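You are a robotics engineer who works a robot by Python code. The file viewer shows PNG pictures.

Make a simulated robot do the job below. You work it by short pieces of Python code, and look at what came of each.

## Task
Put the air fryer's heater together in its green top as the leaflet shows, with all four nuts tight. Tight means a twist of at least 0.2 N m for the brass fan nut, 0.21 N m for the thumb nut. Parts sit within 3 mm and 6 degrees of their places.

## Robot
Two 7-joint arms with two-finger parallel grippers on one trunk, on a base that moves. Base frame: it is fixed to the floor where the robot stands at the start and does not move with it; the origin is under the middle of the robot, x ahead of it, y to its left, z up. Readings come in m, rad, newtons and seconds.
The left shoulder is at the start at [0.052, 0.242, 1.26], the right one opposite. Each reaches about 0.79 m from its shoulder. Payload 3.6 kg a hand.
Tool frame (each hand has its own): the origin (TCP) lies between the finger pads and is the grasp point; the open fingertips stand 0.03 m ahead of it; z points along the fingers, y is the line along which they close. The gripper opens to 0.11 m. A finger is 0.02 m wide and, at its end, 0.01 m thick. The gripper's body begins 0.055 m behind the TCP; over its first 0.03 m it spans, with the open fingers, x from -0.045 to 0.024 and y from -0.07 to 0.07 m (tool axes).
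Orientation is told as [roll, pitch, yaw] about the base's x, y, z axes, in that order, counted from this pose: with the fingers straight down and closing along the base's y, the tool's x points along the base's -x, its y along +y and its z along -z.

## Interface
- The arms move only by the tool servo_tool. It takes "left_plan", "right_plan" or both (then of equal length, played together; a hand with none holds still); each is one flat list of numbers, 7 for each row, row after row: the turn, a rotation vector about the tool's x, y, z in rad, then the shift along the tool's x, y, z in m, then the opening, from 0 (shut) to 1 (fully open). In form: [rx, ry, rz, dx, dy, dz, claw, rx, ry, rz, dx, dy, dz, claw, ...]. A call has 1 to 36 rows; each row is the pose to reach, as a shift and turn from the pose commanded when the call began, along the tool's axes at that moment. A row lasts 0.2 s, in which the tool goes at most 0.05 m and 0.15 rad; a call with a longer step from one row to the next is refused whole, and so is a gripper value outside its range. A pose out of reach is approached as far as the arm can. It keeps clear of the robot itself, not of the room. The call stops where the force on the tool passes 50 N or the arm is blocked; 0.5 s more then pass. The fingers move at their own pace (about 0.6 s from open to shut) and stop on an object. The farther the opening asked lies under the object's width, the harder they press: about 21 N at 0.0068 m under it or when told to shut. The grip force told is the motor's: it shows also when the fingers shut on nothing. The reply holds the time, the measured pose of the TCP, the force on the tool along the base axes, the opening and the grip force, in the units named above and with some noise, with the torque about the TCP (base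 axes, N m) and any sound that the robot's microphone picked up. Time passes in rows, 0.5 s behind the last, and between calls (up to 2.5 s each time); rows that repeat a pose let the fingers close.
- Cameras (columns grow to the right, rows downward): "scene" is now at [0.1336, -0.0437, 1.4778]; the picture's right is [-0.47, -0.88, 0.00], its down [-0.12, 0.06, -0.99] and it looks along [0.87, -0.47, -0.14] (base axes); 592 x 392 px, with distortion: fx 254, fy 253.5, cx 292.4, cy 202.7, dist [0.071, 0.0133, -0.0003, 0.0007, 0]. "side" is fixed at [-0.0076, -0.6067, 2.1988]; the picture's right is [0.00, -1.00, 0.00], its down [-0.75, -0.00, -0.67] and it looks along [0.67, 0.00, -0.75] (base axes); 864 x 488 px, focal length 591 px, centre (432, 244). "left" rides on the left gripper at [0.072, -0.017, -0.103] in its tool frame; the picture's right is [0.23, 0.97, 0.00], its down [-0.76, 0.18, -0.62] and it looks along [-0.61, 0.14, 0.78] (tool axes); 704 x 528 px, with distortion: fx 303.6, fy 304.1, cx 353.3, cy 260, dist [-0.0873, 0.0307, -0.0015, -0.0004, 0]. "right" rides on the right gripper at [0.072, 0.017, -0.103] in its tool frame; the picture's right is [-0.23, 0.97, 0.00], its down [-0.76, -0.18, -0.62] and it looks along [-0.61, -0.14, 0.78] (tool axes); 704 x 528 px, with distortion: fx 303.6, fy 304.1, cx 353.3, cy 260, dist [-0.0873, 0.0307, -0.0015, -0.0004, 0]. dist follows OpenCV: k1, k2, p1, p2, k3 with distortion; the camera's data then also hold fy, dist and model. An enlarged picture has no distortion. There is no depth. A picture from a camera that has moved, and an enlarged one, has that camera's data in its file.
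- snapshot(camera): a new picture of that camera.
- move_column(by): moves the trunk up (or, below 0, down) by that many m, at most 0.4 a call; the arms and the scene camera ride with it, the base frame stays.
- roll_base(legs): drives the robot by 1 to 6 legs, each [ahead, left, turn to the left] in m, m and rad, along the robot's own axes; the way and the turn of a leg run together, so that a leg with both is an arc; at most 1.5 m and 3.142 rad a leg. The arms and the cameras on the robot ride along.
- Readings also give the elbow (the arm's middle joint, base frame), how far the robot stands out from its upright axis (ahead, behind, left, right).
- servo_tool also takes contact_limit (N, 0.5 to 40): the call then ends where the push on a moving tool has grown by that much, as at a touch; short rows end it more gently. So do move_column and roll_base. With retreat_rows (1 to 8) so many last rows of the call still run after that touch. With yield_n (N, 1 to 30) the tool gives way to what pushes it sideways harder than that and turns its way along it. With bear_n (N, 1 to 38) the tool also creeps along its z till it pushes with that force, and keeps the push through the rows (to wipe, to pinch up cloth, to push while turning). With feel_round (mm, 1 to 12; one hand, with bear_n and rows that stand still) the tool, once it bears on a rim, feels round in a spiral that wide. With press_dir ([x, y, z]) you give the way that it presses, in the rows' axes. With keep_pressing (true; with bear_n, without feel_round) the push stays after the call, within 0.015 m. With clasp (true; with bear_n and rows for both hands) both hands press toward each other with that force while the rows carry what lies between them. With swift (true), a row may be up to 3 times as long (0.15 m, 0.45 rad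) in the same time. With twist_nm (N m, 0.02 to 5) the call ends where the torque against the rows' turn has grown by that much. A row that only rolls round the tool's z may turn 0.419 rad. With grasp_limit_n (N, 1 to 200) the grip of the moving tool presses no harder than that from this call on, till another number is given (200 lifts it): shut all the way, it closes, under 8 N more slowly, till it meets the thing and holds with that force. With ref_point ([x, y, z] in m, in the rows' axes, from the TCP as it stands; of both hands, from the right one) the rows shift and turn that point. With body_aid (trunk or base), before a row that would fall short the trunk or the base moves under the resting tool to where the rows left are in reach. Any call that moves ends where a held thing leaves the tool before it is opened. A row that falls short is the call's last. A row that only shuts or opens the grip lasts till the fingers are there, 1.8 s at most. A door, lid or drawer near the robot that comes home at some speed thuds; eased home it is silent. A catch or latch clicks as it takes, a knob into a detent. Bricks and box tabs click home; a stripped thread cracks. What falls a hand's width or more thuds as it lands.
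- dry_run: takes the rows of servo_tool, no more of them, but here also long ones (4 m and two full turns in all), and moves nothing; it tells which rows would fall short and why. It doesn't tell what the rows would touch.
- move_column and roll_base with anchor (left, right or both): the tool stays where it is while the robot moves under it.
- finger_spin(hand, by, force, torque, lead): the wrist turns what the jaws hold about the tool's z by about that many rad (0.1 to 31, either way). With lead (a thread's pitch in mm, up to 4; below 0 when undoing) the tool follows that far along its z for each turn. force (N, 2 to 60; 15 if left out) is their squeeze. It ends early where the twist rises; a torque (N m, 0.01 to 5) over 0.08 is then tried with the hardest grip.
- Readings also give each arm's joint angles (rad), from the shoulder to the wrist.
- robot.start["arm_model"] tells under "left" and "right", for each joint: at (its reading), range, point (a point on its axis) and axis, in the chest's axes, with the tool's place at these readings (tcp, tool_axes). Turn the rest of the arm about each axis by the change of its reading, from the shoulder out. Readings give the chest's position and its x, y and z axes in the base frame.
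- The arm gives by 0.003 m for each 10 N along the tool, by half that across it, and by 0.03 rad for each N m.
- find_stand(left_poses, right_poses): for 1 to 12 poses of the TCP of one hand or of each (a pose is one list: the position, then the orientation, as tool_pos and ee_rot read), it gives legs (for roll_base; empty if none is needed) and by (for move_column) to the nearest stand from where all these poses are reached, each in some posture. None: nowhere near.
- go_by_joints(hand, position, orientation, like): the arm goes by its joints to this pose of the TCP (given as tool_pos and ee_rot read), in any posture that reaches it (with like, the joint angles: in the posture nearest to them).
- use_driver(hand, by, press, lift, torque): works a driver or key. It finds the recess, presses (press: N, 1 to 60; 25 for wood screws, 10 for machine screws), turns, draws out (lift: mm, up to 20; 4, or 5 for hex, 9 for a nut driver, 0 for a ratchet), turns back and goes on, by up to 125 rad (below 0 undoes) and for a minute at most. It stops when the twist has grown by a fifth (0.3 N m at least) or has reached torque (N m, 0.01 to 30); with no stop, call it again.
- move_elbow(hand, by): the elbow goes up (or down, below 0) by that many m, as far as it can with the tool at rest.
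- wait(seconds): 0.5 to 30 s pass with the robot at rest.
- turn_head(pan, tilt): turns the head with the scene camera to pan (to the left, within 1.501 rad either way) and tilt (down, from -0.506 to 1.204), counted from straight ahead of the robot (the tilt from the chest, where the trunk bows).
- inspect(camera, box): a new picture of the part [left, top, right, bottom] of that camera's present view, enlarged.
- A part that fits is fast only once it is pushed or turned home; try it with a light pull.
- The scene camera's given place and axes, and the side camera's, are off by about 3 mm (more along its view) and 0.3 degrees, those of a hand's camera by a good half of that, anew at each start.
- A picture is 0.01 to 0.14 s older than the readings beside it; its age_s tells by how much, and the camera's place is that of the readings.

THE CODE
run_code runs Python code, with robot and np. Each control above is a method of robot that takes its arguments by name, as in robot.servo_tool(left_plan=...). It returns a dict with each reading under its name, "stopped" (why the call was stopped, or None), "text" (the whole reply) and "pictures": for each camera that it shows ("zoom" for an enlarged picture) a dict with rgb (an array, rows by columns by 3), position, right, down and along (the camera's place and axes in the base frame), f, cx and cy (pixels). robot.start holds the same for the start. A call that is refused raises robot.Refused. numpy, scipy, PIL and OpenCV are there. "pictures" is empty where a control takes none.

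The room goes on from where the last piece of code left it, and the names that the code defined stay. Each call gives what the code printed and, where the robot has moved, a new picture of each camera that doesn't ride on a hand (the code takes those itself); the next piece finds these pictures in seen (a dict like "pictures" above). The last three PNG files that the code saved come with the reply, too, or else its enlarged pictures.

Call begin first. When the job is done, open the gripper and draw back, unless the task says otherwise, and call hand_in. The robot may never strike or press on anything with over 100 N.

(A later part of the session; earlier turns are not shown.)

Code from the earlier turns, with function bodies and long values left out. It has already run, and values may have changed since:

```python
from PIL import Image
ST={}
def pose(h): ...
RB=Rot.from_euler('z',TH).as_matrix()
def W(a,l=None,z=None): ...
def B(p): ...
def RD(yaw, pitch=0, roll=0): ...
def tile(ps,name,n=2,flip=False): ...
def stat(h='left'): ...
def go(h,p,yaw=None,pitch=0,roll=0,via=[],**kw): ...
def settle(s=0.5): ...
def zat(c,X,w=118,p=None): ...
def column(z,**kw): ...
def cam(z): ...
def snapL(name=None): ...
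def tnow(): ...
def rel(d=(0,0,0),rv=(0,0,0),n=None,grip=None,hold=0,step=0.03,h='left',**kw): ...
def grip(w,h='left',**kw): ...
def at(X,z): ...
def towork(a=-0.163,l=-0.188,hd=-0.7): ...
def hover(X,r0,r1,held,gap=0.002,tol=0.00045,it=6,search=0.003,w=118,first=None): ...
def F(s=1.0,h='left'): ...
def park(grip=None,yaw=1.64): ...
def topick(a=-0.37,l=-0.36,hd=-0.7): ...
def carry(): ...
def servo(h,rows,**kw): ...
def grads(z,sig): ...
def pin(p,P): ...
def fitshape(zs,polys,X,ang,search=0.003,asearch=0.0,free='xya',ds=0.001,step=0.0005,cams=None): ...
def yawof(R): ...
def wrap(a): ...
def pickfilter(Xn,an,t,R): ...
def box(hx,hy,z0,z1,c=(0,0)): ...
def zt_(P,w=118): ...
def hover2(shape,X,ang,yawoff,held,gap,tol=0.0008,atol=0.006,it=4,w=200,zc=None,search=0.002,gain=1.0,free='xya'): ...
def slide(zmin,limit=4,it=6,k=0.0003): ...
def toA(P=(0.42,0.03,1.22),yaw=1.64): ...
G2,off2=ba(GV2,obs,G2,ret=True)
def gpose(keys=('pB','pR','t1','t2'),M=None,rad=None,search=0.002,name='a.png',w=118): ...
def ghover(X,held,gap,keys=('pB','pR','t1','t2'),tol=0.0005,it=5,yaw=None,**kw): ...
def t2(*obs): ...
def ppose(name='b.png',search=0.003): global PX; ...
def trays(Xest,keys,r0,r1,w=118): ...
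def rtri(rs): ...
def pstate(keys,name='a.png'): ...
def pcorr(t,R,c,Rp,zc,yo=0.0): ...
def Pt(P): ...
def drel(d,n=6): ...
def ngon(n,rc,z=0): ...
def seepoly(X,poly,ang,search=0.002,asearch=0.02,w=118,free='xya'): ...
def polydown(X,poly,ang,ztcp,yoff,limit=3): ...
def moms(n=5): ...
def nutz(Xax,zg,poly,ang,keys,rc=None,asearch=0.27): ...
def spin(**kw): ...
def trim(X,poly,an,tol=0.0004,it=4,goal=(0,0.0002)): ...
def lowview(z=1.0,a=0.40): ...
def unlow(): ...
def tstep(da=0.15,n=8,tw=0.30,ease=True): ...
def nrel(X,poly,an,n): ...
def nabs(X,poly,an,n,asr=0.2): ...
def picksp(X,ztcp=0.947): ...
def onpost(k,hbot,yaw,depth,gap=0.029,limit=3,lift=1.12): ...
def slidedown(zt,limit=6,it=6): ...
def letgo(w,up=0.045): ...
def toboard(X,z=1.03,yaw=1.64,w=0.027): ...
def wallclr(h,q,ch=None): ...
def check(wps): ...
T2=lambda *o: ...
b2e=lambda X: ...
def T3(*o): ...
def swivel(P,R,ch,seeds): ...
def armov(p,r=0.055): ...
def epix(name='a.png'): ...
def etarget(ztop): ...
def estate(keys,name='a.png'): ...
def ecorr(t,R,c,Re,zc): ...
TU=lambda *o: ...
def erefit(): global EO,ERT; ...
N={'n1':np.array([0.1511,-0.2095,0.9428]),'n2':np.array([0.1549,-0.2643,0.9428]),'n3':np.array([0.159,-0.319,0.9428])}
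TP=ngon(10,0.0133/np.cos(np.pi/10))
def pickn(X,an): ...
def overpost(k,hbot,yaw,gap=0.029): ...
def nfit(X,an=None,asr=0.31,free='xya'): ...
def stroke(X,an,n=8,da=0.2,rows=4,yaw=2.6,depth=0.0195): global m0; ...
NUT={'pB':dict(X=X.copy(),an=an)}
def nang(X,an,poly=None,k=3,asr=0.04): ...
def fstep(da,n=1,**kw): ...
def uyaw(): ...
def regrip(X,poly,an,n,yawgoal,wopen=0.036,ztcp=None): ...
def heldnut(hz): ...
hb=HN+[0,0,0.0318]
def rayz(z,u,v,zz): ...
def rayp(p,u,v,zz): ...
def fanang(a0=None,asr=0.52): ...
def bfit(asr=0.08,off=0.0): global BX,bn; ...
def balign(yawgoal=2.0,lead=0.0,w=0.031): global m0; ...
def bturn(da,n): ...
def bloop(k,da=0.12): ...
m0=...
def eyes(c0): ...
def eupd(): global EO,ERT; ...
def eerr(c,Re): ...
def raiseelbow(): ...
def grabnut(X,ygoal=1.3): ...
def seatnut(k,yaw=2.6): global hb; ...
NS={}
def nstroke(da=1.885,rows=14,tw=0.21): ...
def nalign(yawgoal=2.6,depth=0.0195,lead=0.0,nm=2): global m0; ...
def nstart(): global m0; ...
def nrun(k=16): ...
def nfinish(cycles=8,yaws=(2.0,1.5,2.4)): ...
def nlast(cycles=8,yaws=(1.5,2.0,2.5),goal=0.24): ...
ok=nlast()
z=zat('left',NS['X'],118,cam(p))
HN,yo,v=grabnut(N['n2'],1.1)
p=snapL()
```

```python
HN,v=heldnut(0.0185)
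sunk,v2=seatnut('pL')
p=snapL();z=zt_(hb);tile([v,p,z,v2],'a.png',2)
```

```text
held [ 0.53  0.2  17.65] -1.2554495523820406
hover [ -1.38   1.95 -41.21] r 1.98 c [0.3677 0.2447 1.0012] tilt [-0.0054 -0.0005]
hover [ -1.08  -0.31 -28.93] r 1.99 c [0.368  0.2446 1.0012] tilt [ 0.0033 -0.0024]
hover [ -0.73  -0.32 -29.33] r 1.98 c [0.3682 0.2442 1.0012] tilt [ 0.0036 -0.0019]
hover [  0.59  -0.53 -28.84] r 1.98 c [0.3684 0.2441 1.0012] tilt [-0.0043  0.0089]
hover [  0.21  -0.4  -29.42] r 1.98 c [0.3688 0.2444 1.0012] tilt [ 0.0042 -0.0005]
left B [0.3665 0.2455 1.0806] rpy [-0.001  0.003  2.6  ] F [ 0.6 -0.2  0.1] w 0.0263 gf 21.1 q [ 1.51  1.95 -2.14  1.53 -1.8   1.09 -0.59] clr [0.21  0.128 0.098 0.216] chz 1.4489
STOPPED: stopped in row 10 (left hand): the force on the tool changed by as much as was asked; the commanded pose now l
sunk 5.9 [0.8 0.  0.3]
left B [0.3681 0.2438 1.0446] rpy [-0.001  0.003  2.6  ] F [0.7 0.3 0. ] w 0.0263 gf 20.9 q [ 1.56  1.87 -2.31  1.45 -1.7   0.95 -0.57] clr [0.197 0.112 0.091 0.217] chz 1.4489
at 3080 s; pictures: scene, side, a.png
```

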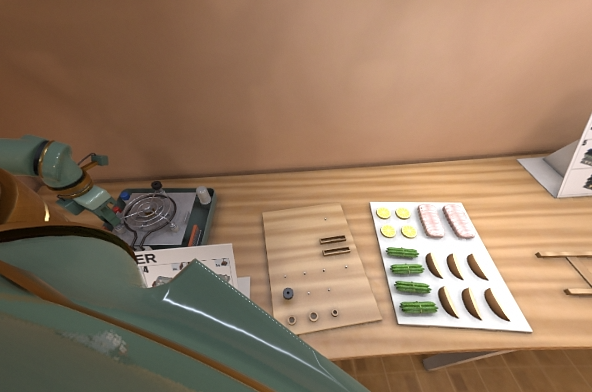

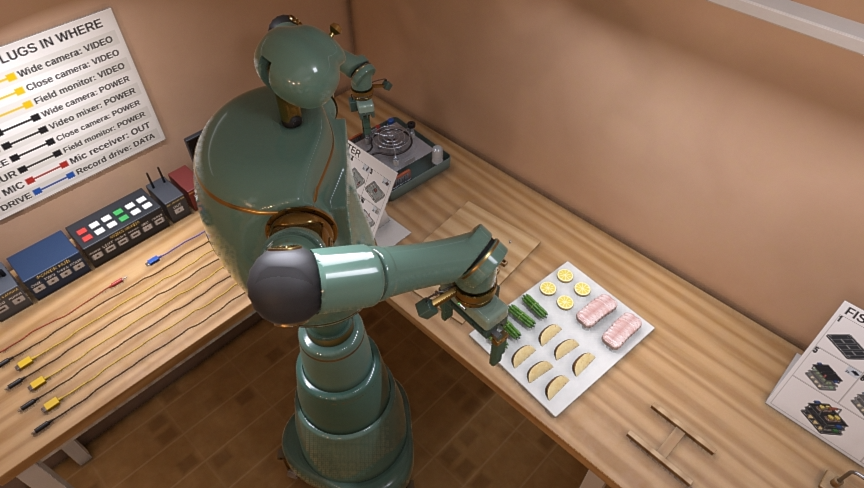

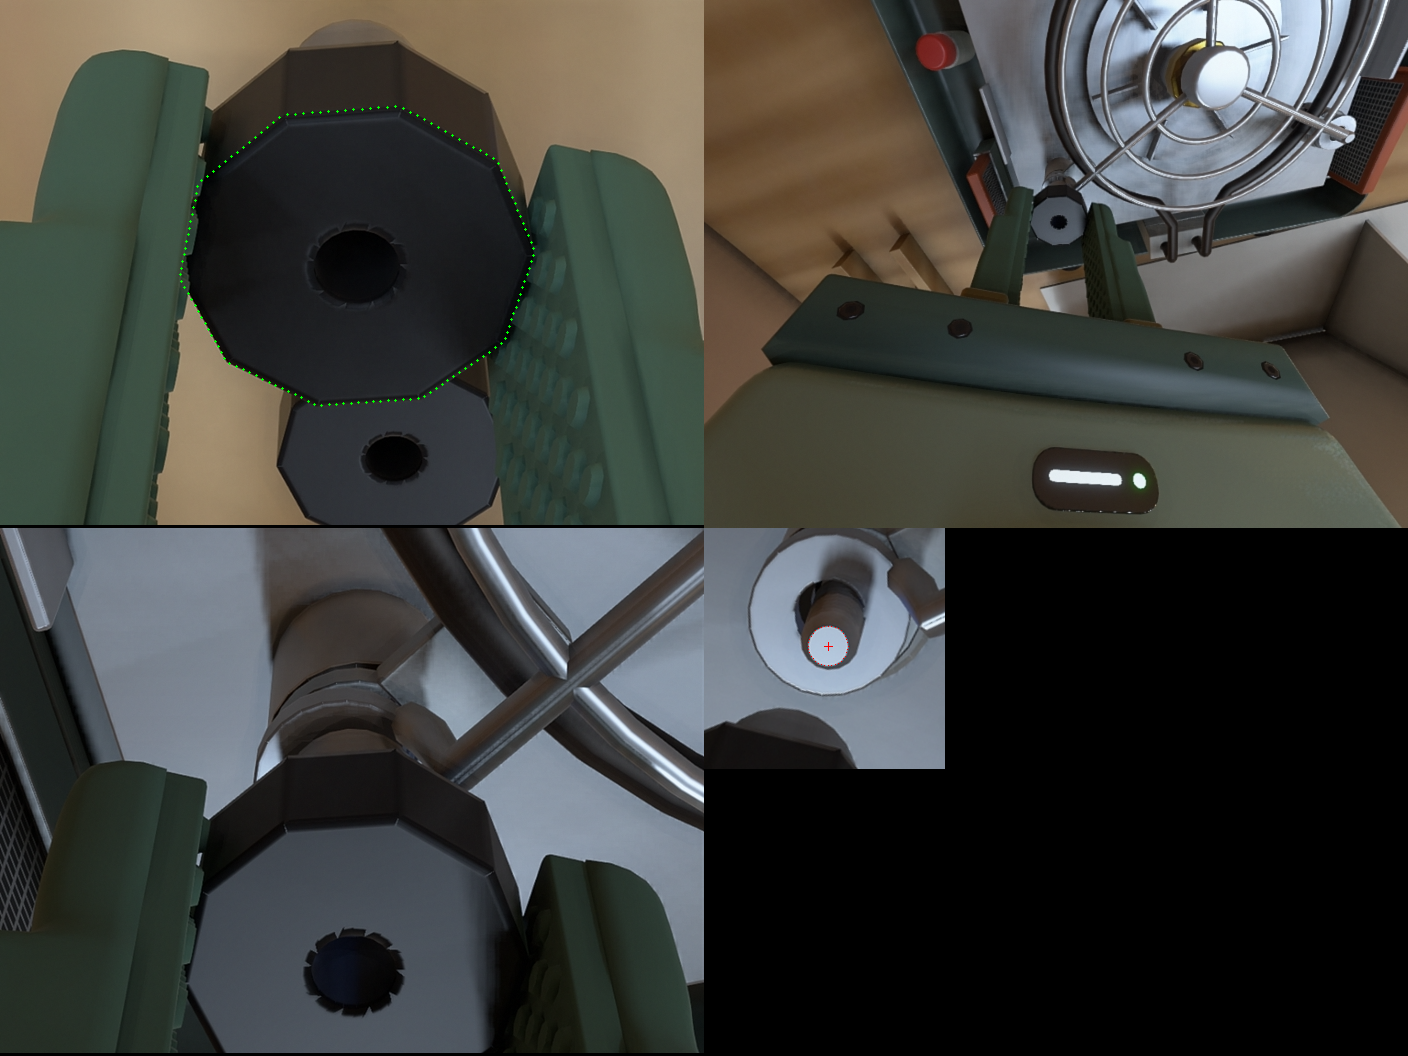

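```python
t=tnow()[0];check([(t,1.7),(t,0.7)]);print(wallclr('left',np.array(ST['left_joint angles']))[0],uyaw())
ok=nstart();print(ok)
if ok: nrun(6)
print(wallclr('left',np.array(ST['left_joint angles']))[0]);Image.fromarray(NS['vis']).save('a.png');stat()
```

```text
(array([0.3684, 0.244 , 1.0448]), 0.7) every row is in reach [0.198 0.112 0.091 0.097] [0.268 0.188] [ 1.5   1.85 -2.28  1.45 -1.66  0.92 -2.47] elbow [0.16 0.26 1.44] wrist [0.37 0.25 1.24]
[0.2657 0.1546] 2.6000000000000005
tool 1.89 nut 1.90 tot 1.90 m1 0.03 m2 0.06 [ 4.6  2.  -1.7] z 1.0445 0.0263
STOPPED: stopped in row 3 (left hand): the force on the tool changed by as much as was asked; the commanded pose now li
pull [ 3.3 -0.6 -1.6] -3.487231260868029e-06
True
tool 1.88 nut 1.80 tot 3.70 m1 0.00 m2 -0.01 [-3.4 -0.6 -0. ] z 1.0465 0.0265
tool 1.89 nut 1.94 tot 5.63 m1 0.01 m2 -0.03 [-0.5  0.4  0.8] z 1.0461 0.0266
tool 1.89 nut 1.90 tot 7.53 m1 0.04 m2 -0.04 [ 1.7 -0.3 -0.4] z 1.0461 0.0269
tool 1.89 nut 1.72 tot 9.26 m1 -0.01 m2 -0.05 [-0.4  0.1 -0.3] z 1.0448 0.0264
tool 1.89 nut 1.84 tot 11.10 m1 0.02 m2 -0.01 [ 2.8 -0.6  1.6] z 1.0437 0.0268
tool 1.88 nut 1.82 tot 12.92 m1 0.02 m2 -0.03 [-0.7 -0.8 -0.1] z 1.0440 0.0266
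[0.2675 0.1865]
left B [0.3674 0.2444 1.0444] rpy [0.003 0.    0.446] F [-0.7 -0.3  0.3] w 0.0266 gf 20.7 q [ 0.74  1.81 -1.74  1.48 -1.33  0.73 -2.74] clr [0.22  0.126 0.093 0.088] chz 1.4307
at 3157 s; pictures: scene, side, a.png
```

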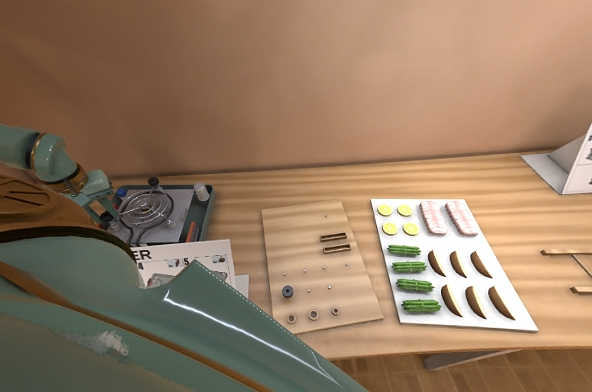

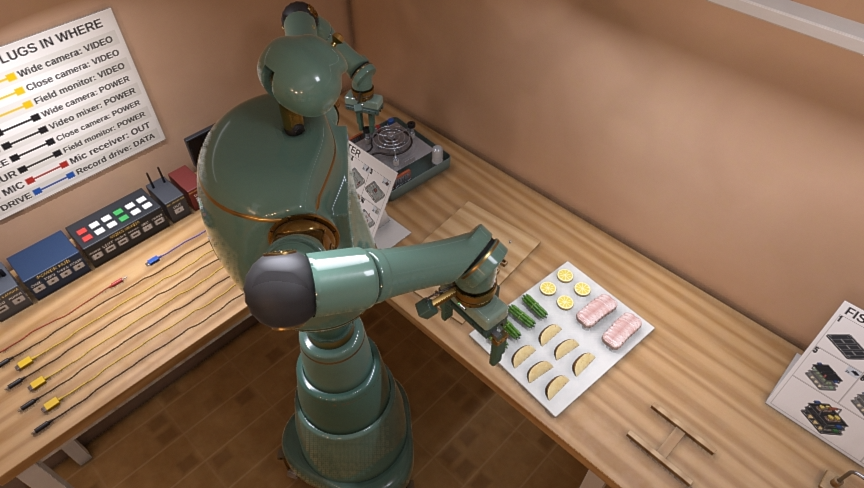

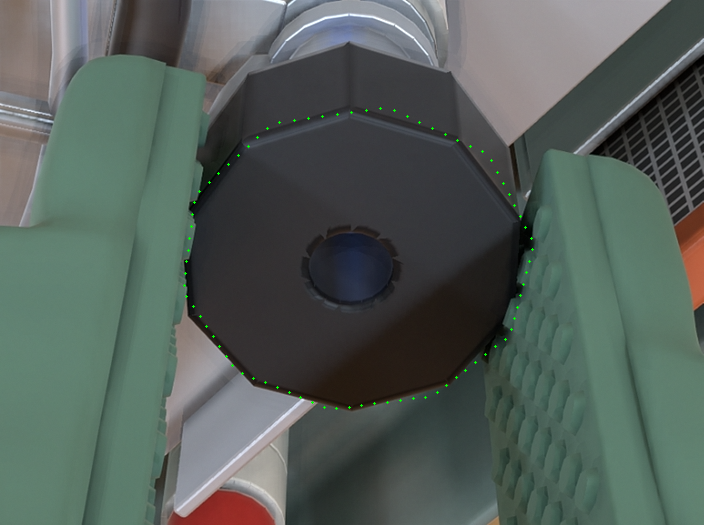

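```python
grip(0.036);settle(0.5);rel((0,0,0.03),n=4,contact_limit=3)
rel((0,0,0),rv=(0,0,2.4-uyaw()),n=14)
column(1.458,anchor='left');stat()
t=tnow()[0];X=NS['X'].copy()
rel((X[0]-t[0],X[1]-t[1],1.056-t[2]),n=4,contact_limit=3);settle()
z=zat('left',X,118);vs=[]
for rf in (0.0133,0.0131,0.0129):
    poly=ngon(10,rf/np.cos(np.pi/10));Xn,a2,vis=fitshape(z,poly,X,0.0,search=0.0015,asearch=0.31,free='xya',ds=0.001,step=0.0005);print(rf,Xn,a2);vs.append(vis[0])
tile(vs+[z],'a.png',2)
```

```text
left B [0.3684 0.2457 1.076 ] rpy [0.001 0.    2.399] F [-0.9 -0.7 -1.3] w 0.0352 gf 0.0 q [ 0.67  1.8  -1.68  1.48 -1.3   0.72 -0.81] clr [0.25  0.145 0.099 0.209] chz 1.4584
0.0133 [0.3688 0.2446 1.0256] 0.055585896026620535
0.0131 [0.3683 0.2447 1.0256] 0.058133004365126965
0.0129 [0.3684 0.2443 1.0256] 0.053135827981620164
at 3166 s; pictures: scene, side, a.png
```

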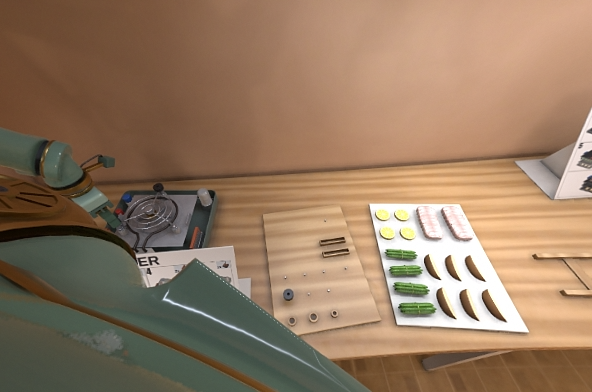

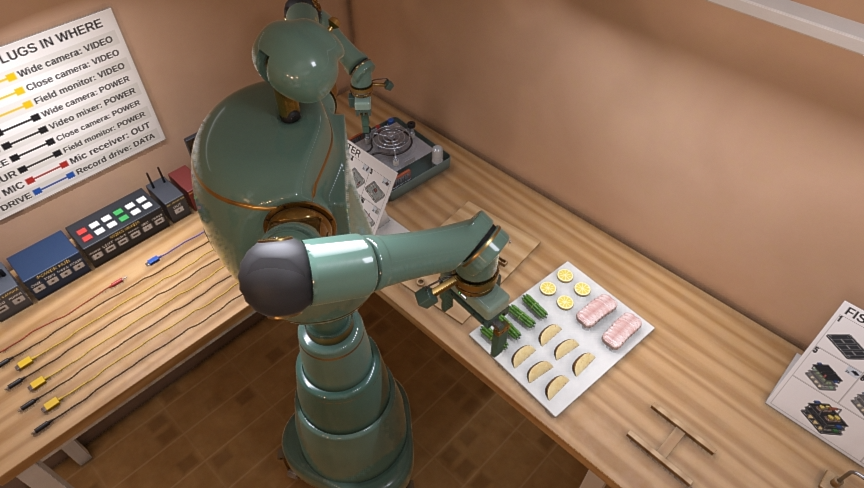

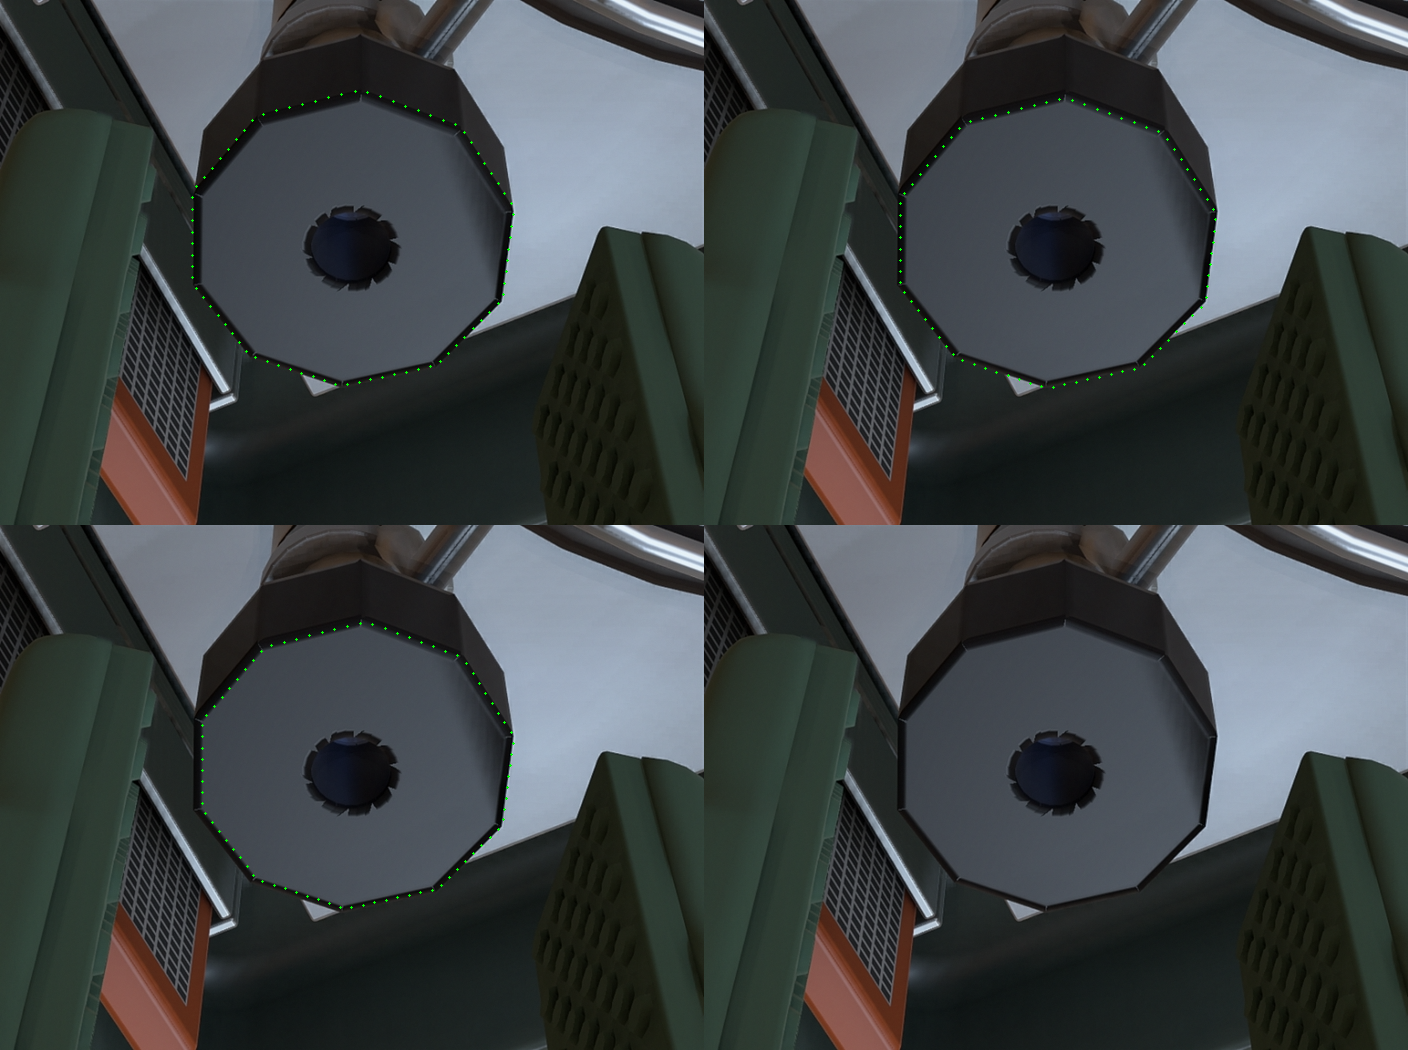

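```python
def nstroke(da=1.885,rows=14,tw=0.21):
    y0=uyaw();s=NS
    r=servo('left',[[0,0,da*j/rows,0,0,0.00012*da*j/rows,0] for j in range(1,rows+1)],twist_nm=tw)
    m1=(np.array(r['left_moment'])@RB-m0)[2];r2=settle(0.5);m2=(np.array(r2['left_moment'])@RB-m0)[2];f=np.array(r2['left_mean force'])@RB
    dy=y0-uyaw();s['X'][2]=max(1.0236,s['X'][2]-0.00012*dy)
    z=zat('left',s['X'],118);Xn,a2,vis=fitshape(z,TP,s['X'],s['an']-dy+0.15,search=0.001,asearch=0.3,free='xya',ds=0.001,step=0.0005)
    dn=s['an']-a2;s['an']=a2;s['X']=Xn;s['tot']+=dn;s['vis']=vis[0]
    print('tool %.2f nut %.2f tot %.2f m1 %.2f m2 %.2f'%(dy,dn,s['tot'],m1,m2),f.round(1),'z %.4f'%tnow()[0][2],r['left_grip_width'],'ch %.3f'%ST['chest position'][2]);return r,dy,dn,m1,m2
def nrun(k=16,yg=2.6):
    for i in range(k):
        nalign(yg);r,dy,dn,m1,m2=nstroke()
        if r['stopped'] or dy-dn>0.25 or m2>0.17: break
NS.update(X=np.array([0.3686,0.2446,1.0253]),an=0.0556,tot=13.2)
nrun(9,3.0)
Image.fromarray(NS['vis']).save('a.png');stat()
```

```text
tool 1.89 nut 1.89 tot 15.09 m1 0.01 m2 -0.01 [-0.8  0.5  0.9] z 1.0442 0.027 ch 1.458
tool 1.88 nut 1.88 tot 16.97 m1 0.07 m2 -0.04 [-0.5  0.2  0. ] z 1.0439 0.0265 ch 1.459
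tool 1.88 nut 1.88 tot 18.84 m1 0.06 m2 -0.03 [-1.  0. -0.] z 1.0448 0.0268 ch 1.460
tool 1.89 nut 1.88 tot 20.72 m1 0.06 m2 -0.01 [-1.9 -2.4 -0. ] z 1.0435 0.0261 ch 1.459
tool 1.89 nut 1.88 tot 22.60 m1 0.01 m2 0.07 [-1.6 -2.2  0.8] z 1.0444 0.0267 ch 1.454
tool 1.89 nut 1.89 tot 24.49 m1 0.03 m2 0.01 [-1.1  0.5  0.5] z 1.0446 0.0271 ch 1.456
tool 1.88 nut 1.87 tot 26.36 m1 0.19 m2 0.10 [-1.  -0.5 -0. ] z 1.0423 0.0267 ch 1.452
STOPPED: stopped in row 3 (left hand): the torque grew by the amount asked; the commanded pose is now the measured one
tool 0.11 nut 0.14 tot 26.50 m1 -0.07 m2 -0.04 [-0.2  0.2  0.9] z 1.0431 0.0269 ch 1.456
left B [0.3683 0.2447 1.0432] rpy [-0.001  0.002  3.116] F [-0.8  0.2  0. ] w 0.0269 gf 21.0 q [ 0.52  1.73 -1.62  1.42 -1.19  0.63 -0.11] clr [0.234 0.131 0.093 0.23 ] chz 1.4556
at 3249 s; pictures: scene, side, a.png
```

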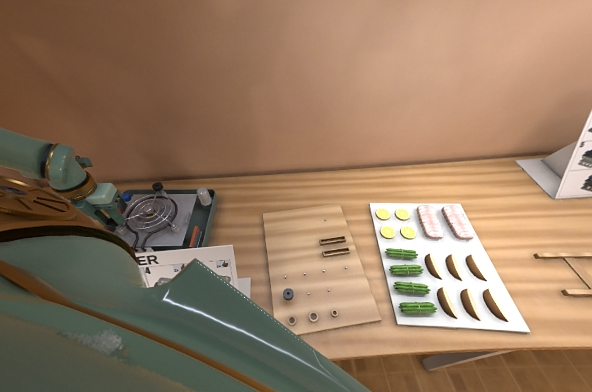

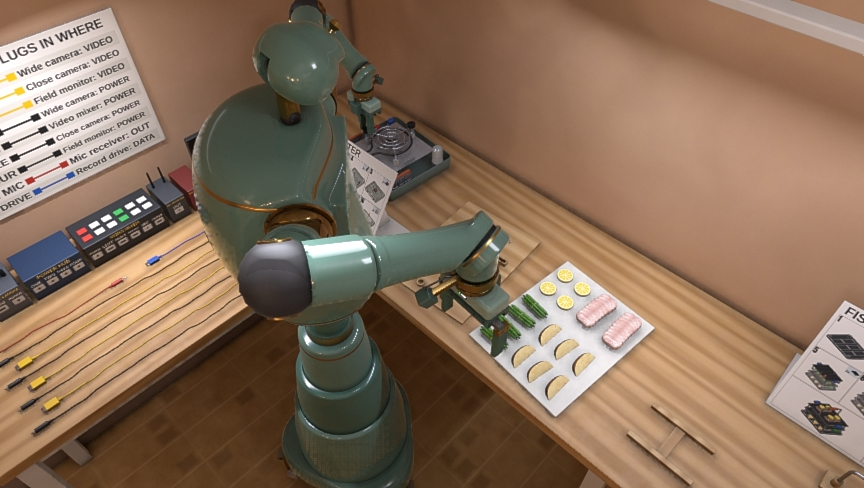

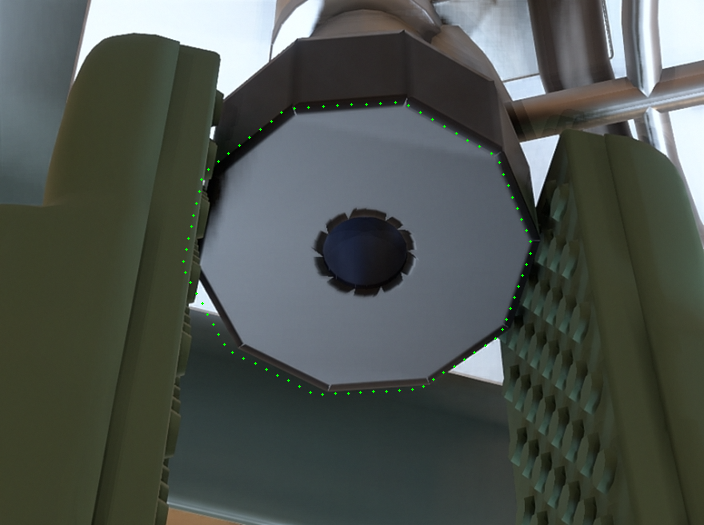

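```python
def nfinish(cycles=8,yaws=(2.0,1.5,2.4)):
    s=NS;still=0
    for k in range(cycles):
        nalign(yaws[k%len(yaws)],depth=0.019,lead=0.0,nm=4);a0=s['an'];out=[];ac=a0
        for i in range(8):
            m1,r=fstep(0.06,6,twist_nm=0.45);m2=float((moms(1)-m0)[2]);out.append((round(float(m1),2),round(m2,2)))
            ac=nabs(s['X'],TP,ac-0.03,10,asr=0.05)
            if 0.06*(i+1)-(a0-ac)>0.07: break
        s['an']=nang(s['X'],ac,k=2);dn=a0-s['an'];s['tot']+=dn;pk=max((a+b)/2 for a,b in out)
        print('nut %.3f tot %.3f peak %.2f'%(dn,s['tot'],pk),out,r['left_grip_width'])
        still=still+1 if abs(dn)<0.015 else 0
        if still>=2: return True
    return False
ok=nfinish();print(ok);stat()
z=zat('left',NS['X'],118);Xn,a2,vis=fitshape(z,TP,NS['X'],NS['an'],search=0.001,asearch=0.02,free='xya',ds=0.001);Image.fromarray(vis[0]).save('a.png')
```

```text
nut 0.066 tot 26.569 peak 0.16 [(0.15, 0.1), (0.15, 0.08), (0.24, 0.09)] 0.0266
nut -0.006 tot 26.563 peak 0.12 [(0.11, 0.05), (0.15, 0.09)] 0.0265
nut 0.284 tot 26.847 peak 0.27 [(0.12, 0.11), (0.19, 0.13), (0.12, 0.11), (0.17, 0.06), (0.18, 0.11), (0.32, 0.22)] 0.0267
nut -0.016 tot 26.831 peak 0.23 [(0.21, 0.26), (0.21, 0.19)] 0.0269
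nut 0.010 tot 26.840 peak 0.17 [(0.11, 0.09), (0.18, 0.16)] 0.0265
nut -0.030 tot 26.810 peak 0.25 [(0.25, 0.25)] 0.0268
nut 0.011 tot 26.821 peak 0.30 [(0.29, 0.32), (0.24, 0.25)] 0.027
nut 0.003 tot 26.824 peak 0.32 [(0.09, 0.17), (0.23, 0.22), (0.35, 0.28)] 0.0268
True
left B [0.3687 0.2442 1.0416] rpy [-0.001 -0.003  1.283] F [-1.1  0.3  3.1] w 0.0268 gf 20.7 q [ 0.6   1.74 -1.68  1.42 -1.22  0.65 -1.93] clr [0.232 0.13  0.093 0.134] chz 1.4526
at 3352 s; pictures: scene, side, a.png
```

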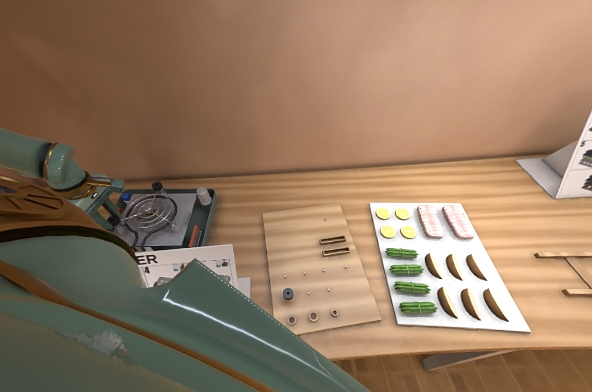

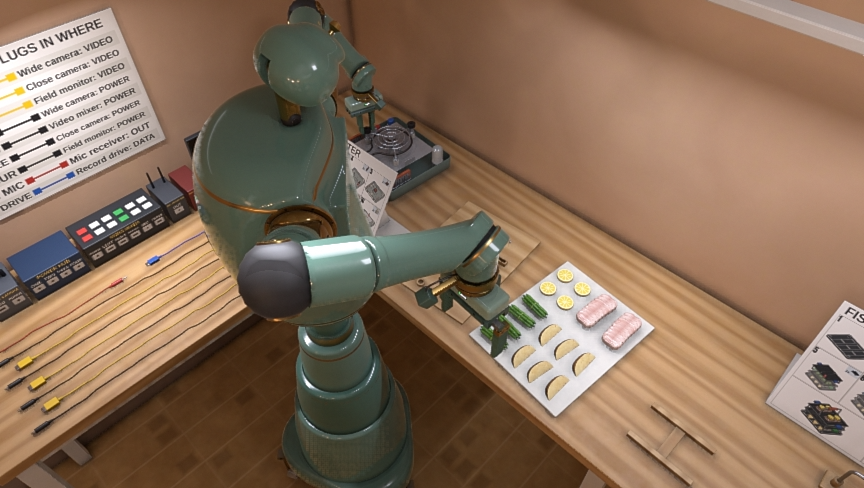

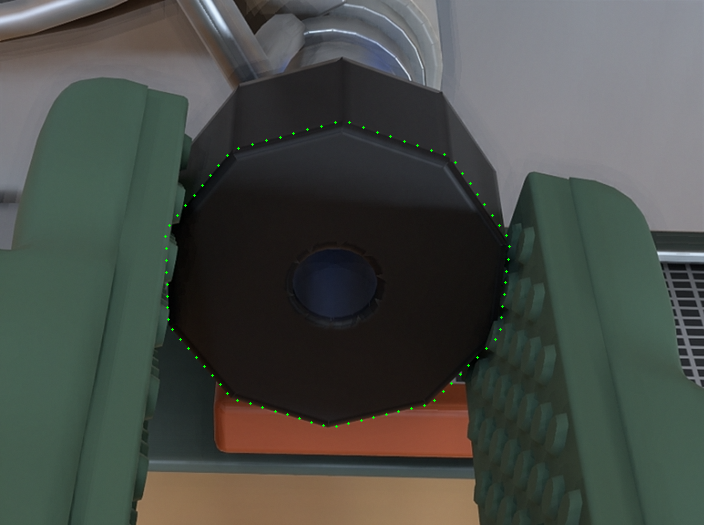

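```python
letgo(0.036,up=0.06);settle()
NUT['pL']=dict(X=NS['X'].copy(),an=nang(NS['X'],NS['an'],k=2));print(NUT['pL'],NS['an']);stat()
p=snapL();z=zat('left',NS['X'],118,cam(p));tile([p,z],'a.png',2)
print({k:v_ for k,v_ in ST.items() if 'base' in k or 'stand' in k or 'chest' in k}); print(B(pose('right')[0]))
print(robot.wait(seconds=0.5)['text'][:1800])
```

```text
{'X': array([0.3685, 0.2436, 1.0237]), 'an': -13.609774991869042} -13.601524974862118
left B [0.3685 0.2441 1.1013] rpy [-0.002 -0.003  1.275] F [-0.4 -0.7  0.4] w 0.0355 gf 0.1 q [ 0.64  1.88 -1.61  1.55 -1.34  0.78 -1.92] clr [0.259 0.159 0.103 0.133] chz 1.455
{'stands out': [0.358, 0.313, 0.728, 0.546], 'chest position': [0.8741, -0.3363, 1.455], 'chest axes': [[0.1091, -0.994, -0.0114], [0.994, 0.1091, 0.0], [0.0013, -0.0114, 0.9999]]}
[-0.1632 -0.6533  1.3898]
time_s: 3357.2
left_tool_pos: [1.5532, -0.3889, 1.1013]
left_ee_rot: [-0.002, -0.003, 0.513]
left_contact_force: [0.6, -0.1, -0.6]
left_mean force: [-0.14, -0.17, 0.03]
left_moment: [0.0, -0.01, 0.02]
left_grip_width: 0.0355
left_grip_force: 0.0
left_joint angles: [0.642, 1.883, -1.607, 1.552, -1.339, 0.778, -1.918]
left_elbow: [1.4168, -0.2531, 1.5114]
right_tool_pos: [0.549, -0.6711, 1.3898]
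right_ee_rot: [-0.004, -0.006, -0.857]
right_contact_force: [0.0, -0.3, 0.0]
right_mean force: [0.07, 0.24, -0.2]
right_moment: [-0.03, 0.01, 0.01]
right_grip_width: 0.1101
right_grip_force: 0.1
right_joint angles: [0.04, 2.327, 0.017, 2.203, 2.637, -1.4, 0.286]
right_elbow: [0.4155, -0.4305, 1.6695]
trunk travel left (down, up): [-0.568, 0.195]
robot x, y, heading: [0.875, -0.3316, -1.459]
stands out: [0.359, 0.313, 0.728, 0.546]
chest position: [0.8742, -0.3364, 1.455]
chest axes: [[0.1091, -0.994, -0.0115], [0.994, 0.1091, -0.0001], [0.0013, -0.0114, 0.9999]]
head pan, tilt: [0.602, 0.899]
at 3357 s; pictures: scene, side, a.png
```

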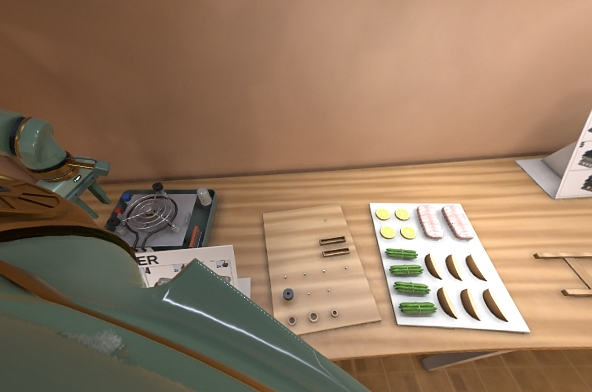

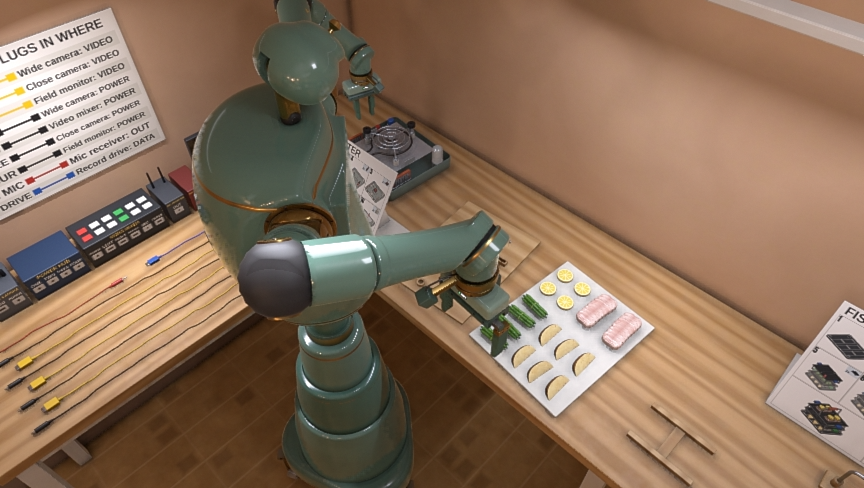

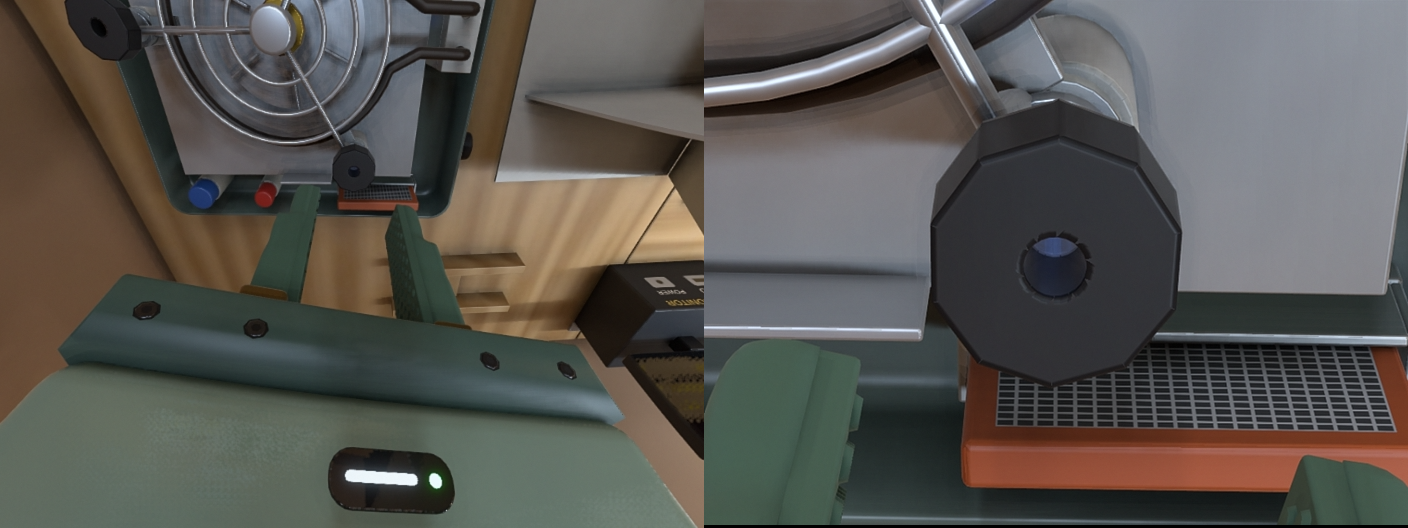

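```python
go('left',(0.40,0.16,1.16),1.64,via=[(W(0.37,0.24,1.14),None)])
raiseelbow()
park();stat()
topick();settle();stat()
for yaw in (0.8,1.3,1.9):
    try: check([((0.215,-0.34,1.15),1.64),(at(N['n1'],1.06),yaw),(at(N['n1'],0.96),yaw)])
    except Exception as e: print(yaw,str(e)[:100])
```

```text
jpath min [0.4176 0.03   1.2184] max [0.4207 0.0492 1.2225] clr [0.196  0.196  0.1608 0.2518]
None
left B [0.4187 0.031  1.218 ] rpy [ 0.004 -0.002  1.644] F [-0.4  0.7 -0.4] w 0.0355 gf 0.1 q [ 1.8   1.68 -1.89  1.83 -2.17  1.79 -1.2 ] clr [0.204 0.204 0.162 0.252] chz 1.4477
left B [ 0.3986 -0.1503  1.1506] rpy [-0.003  0.005  1.636] F [-0.5  0.4  0.7] w 0.0355 gf 0.0 q [ 1.64  1.18 -1.97  1.78 -2.04  1.44 -0.61] clr [0.208 0.215 0.142 0.229] chz 1.4456
drive None [-0.3683 -0.3612 -0.697 ]
left B [ 0.191  -0.3295  1.152 ] rpy [-0.004  0.003  1.633] F [-0.3 -0.1  0.7] w 0.0355 gf 0.0 q [ 2.02  1.03 -2.51  1.78 -1.76  1.15 -0.52] clr [0.272 0.202 0.139 0.27 ] chz 1.4448
(array([ 0.1511, -0.2095,  0.96  ]), 0.8) every row is in reach [0.182 0.03  0.019 0.118] [0.609 0.399] [ 1.45  1.12 -2.5   1.62 -1.93  0.61 -1.15] elbow [ 0.09 -0.08  1.4 ] wrist [ 0.15 -0.21  1.15]
(array([ 0.1511, -0.2095,  0.96  ]), 1.3) every row is in reach [0.182 0.03  0.019 0.136] [0.609 0.381] [ 1.45  1.12 -2.5   1.62 -1.93  0.61 -0.65] elbow [ 0.09 -0.08  1.4 ] wrist [ 0.15 -0.21  1.15]
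(array([ 0.1511, -0.2095,  0.96  ]), 1.9) every row is in reach [0.182 0.03  0.019 0.135] [0.609 0.382] [ 1.45  1.12 -2.5   1.62 -1.93  0.61 -0.05] elbow [ 0.09 -0.08  1.4 ] wrist [ 0.15 -0.21  1.15]
at 3369 s; pictures: scene, side
```

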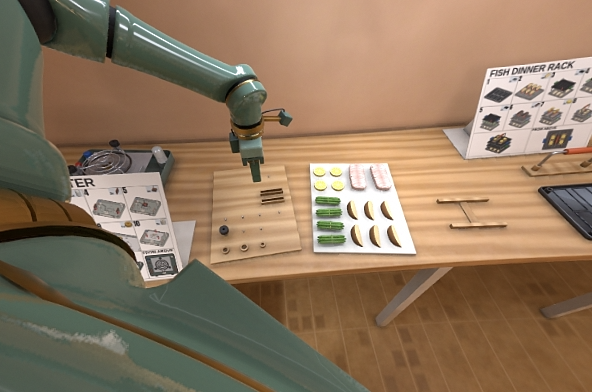

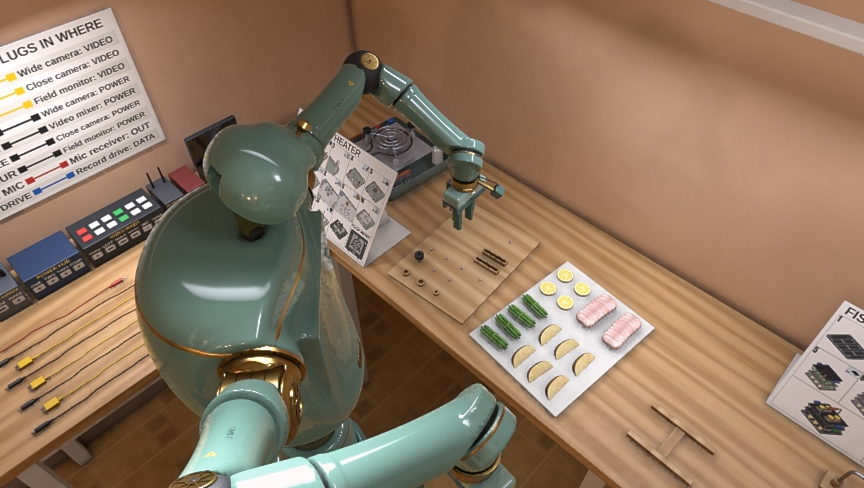

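```python
go('left',at(N['n1'],1.02),1.4,via=[(W(0.16,-0.27,1.08),RD(1.4))],grip=0.042/0.11,minclr=0.012);stat()
HN,yo,v=grabnut(N['n1'],1.45)
p=snapL();tile([p,v],'a.png',2)
```

```text
left B [ 0.1531 -0.211   1.0186] rpy [-0.001 -0.003  1.402] F [ 0.3 -0.6  1. ] w 0.0413 gf 0.1 q [ 1.35  1.35 -2.12  1.79 -2.1   0.97 -0.73] clr [0.201 0.045 0.02  0.139] chz 1.4444
[ 0.1504 -0.2098  0.9428] 0.0672452321538484
in tool [ 0.71  0.47 18.87] dyaw -0.005 [ 0.1511 -0.2087  0.9617] [-0.   0.1  0.2]
trim [ 0.76  0.48 18.97] [-0.0005  0.0009]
trim [ 0.1  -0.92 18.94] [-0.0004  0.0009]
trim [-0.64  0.49 18.63] [-0.001   0.0015]
left B [ 0.1517 -0.2087  0.9616] rpy [0.002 0.    1.326] F [ 0.4 -0.2  0.6] w 0.0373 gf 0.0 q [ 1.19  1.22 -2.12  1.63 -2.06  0.79 -0.73] clr [0.172 0.027 0.019 0.137] chz 1.4458
left B [ 0.1518 -0.2086  0.9616] rpy [0.002 0.    1.326] F [-0.1  0.5  1.7] w 0.0267 gf 20.6 q [ 1.19  1.22 -2.12  1.63 -2.06  0.79 -0.73] clr [0.172 0.027 0.019 0.137] chz 1.4458
in tool [-0.49  0.52 18.6 ]
[] [-0.1417  0.2933 -0.55  ]
[] [-0.3956 -0.2807 -0.45  ]
held top [-0.49  0.49 18.6 ] yo -1.2690816465317292
left B [ 0.1505 -0.2096  1.0068] rpy [0.002 0.    1.327] F [0.1 0.9 0.7] w 0.0267 gf 20.5 q [ 1.3   1.33 -2.1   1.76 -2.11  0.94 -0.79] clr [0.197 0.041 0.019 0.137] chz 1.4458
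at 3386 s; pictures: scene, side, a.png
```

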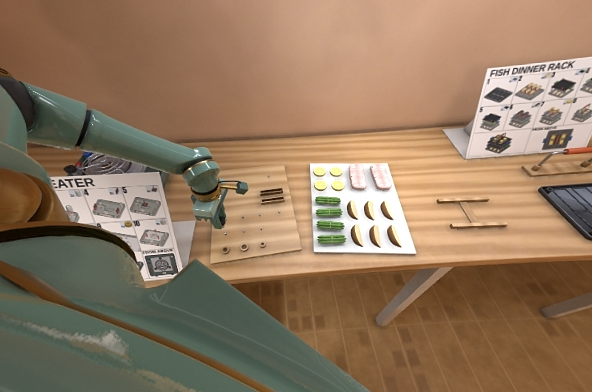

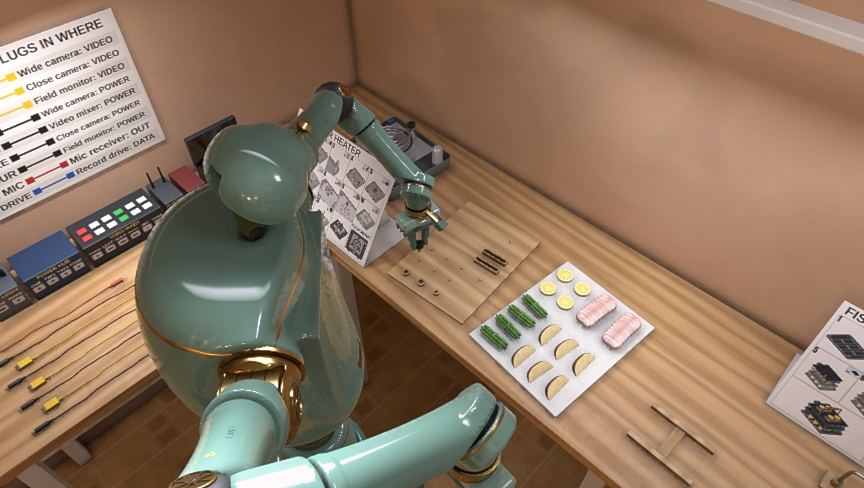

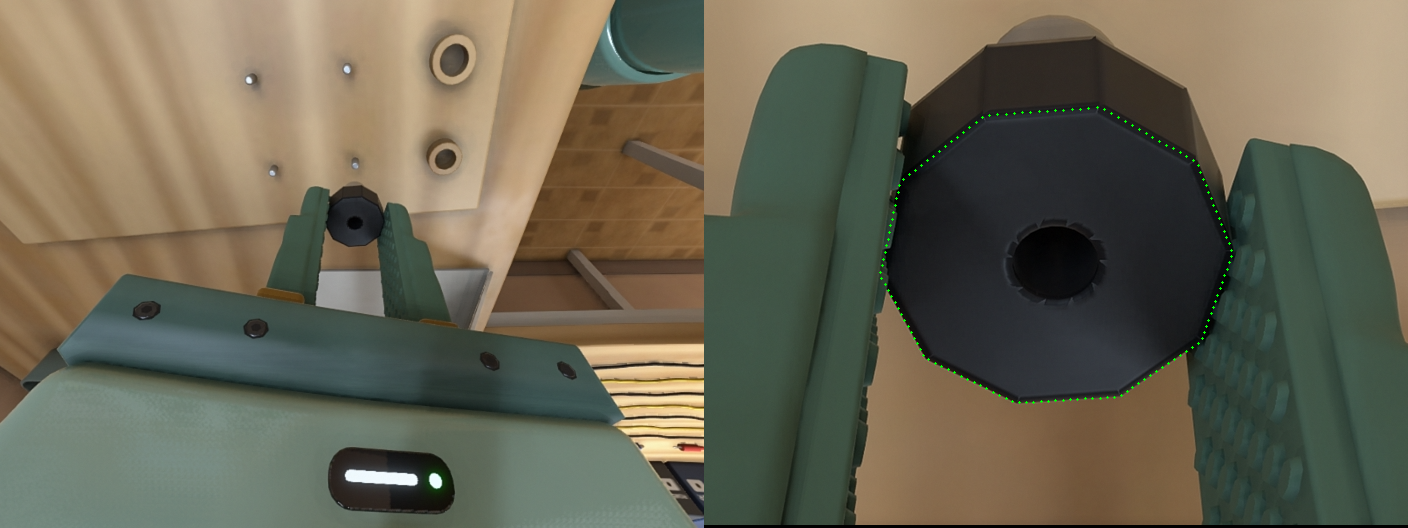

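```python
carry();column(1.457);settle();stat()
z1=robot.inspect(camera='side',box=[300,125,420,275])['pictures']['zoom']
z2=robot.inspect(camera='scene',box=[60,168,200,290])['pictures']['zoom']
tile([z1,z2],'a.png',2)
```

```text
left B [ 0.2143 -0.3407  1.1599] rpy [-0.003 -0.005  1.631] F [-0.1 -0.5 -0.2] w 0.0267 gf 21.5 q [ 1.38  1.13 -1.63  1.66 -2.16  1.6  -0.74] clr [0.199 0.173 0.153 0.286] chz 1.4533
at 3389 s; pictures: scene, side, a.png
```

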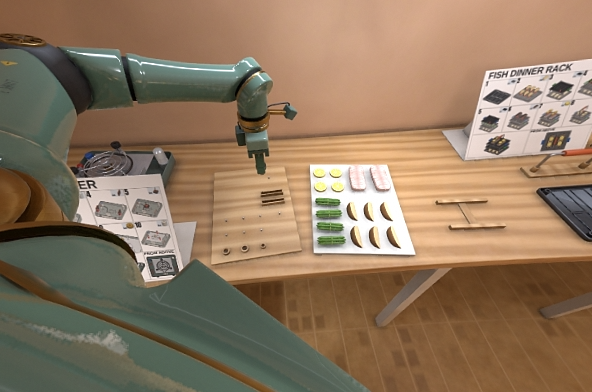

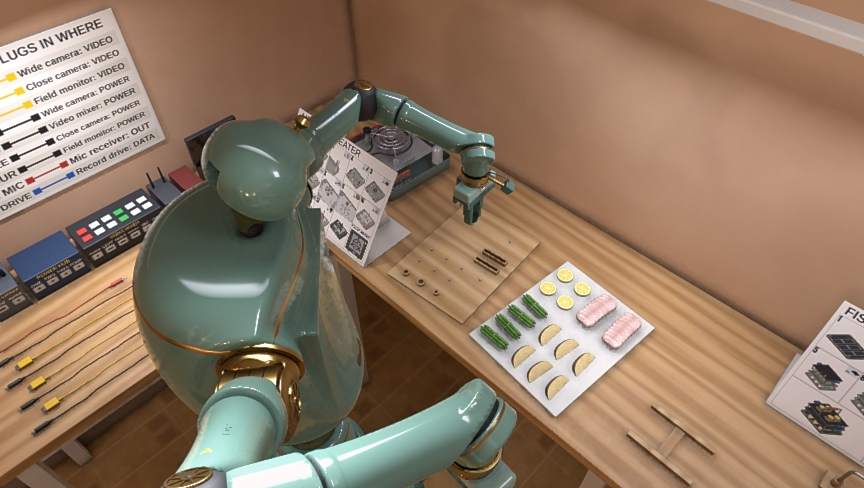

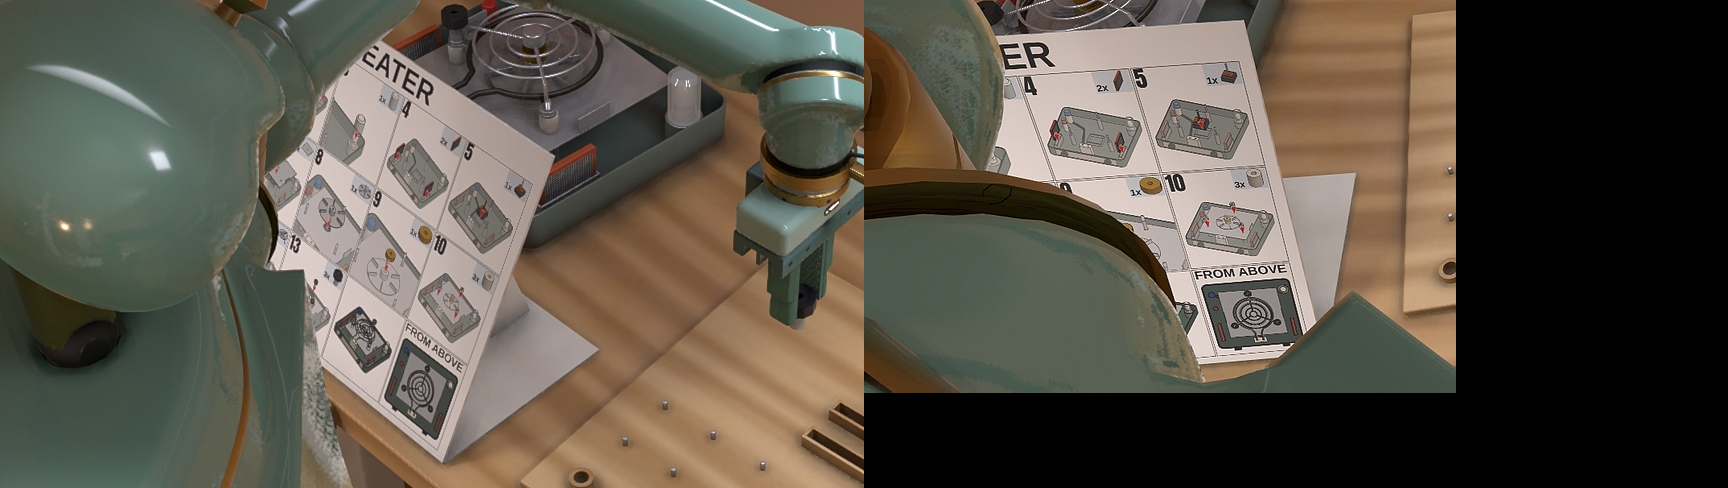

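```python
towork();stat()
def overpost(k,hbot,yaw,gap=0.029):
    p=B(pose('left')[0]);X=G2[k]
    go('left',at(X,X[2]+hbot[2]+gap+0.012),yaw,via=[(W(0.40,-0.06,1.15),RD(2.0)),(W(X[0]+0.01,X[1]-0.02,1.14),RD(yaw))])
    drel((0,0,-gap-0.012-0.014))
    c,t,R,v,z=hover(X,0.0017,0.0023,hbot,gap=gap,tol=0.0006,it=5,search=0.004);stat()
    return c,t,R,v,z
hb=HN+[0,0,0.0318]
c,t,R,v,z=overpost('pR',hb,2.9)
p=snapL();tile([p,z,v],'a.png',2)
```

```text
drive None [-0.1892 -0.2126 -0.705 ]
drive None [-0.1626 -0.1858 -0.698 ]
left B [ 0.4228 -0.167   1.16  ] rpy [-0.003 -0.005  1.631] F [-0.6 -0.1 -1.4] w 0.0267 gf 21.0 q [ 1.38  1.13 -1.63  1.66 -2.16  1.6  -0.74] clr [0.197 0.215 0.17  0.259] chz 1.4525
hover [ -1.47  -0.25 -40.82] r 1.98 c [0.3554 0.0976 1.0014] tilt [ 0.0014 -0.0034]
hover [ -0.34  -0.83 -29.54] r 1.97 c [0.3555 0.0977 1.0014] tilt [ 0.001  -0.0033]
hover [  0.33   0.24 -30.18] r 1.97 c [0.3561 0.0974 1.0014] tilt [ 0.0026 -0.0034]
left B [0.3552 0.0976 1.0821] rpy [0.003 0.003 2.897] F [ 0.3 -0.9 -0.6] w 0.0267 gf 20.9 q [ 1.15  1.78 -1.85  1.87 -1.99  1.02  0.32] clr [0.223 0.136 0.087 0.213] chz 1.4507
at 3400 s; pictures: scene, side, a.png
```

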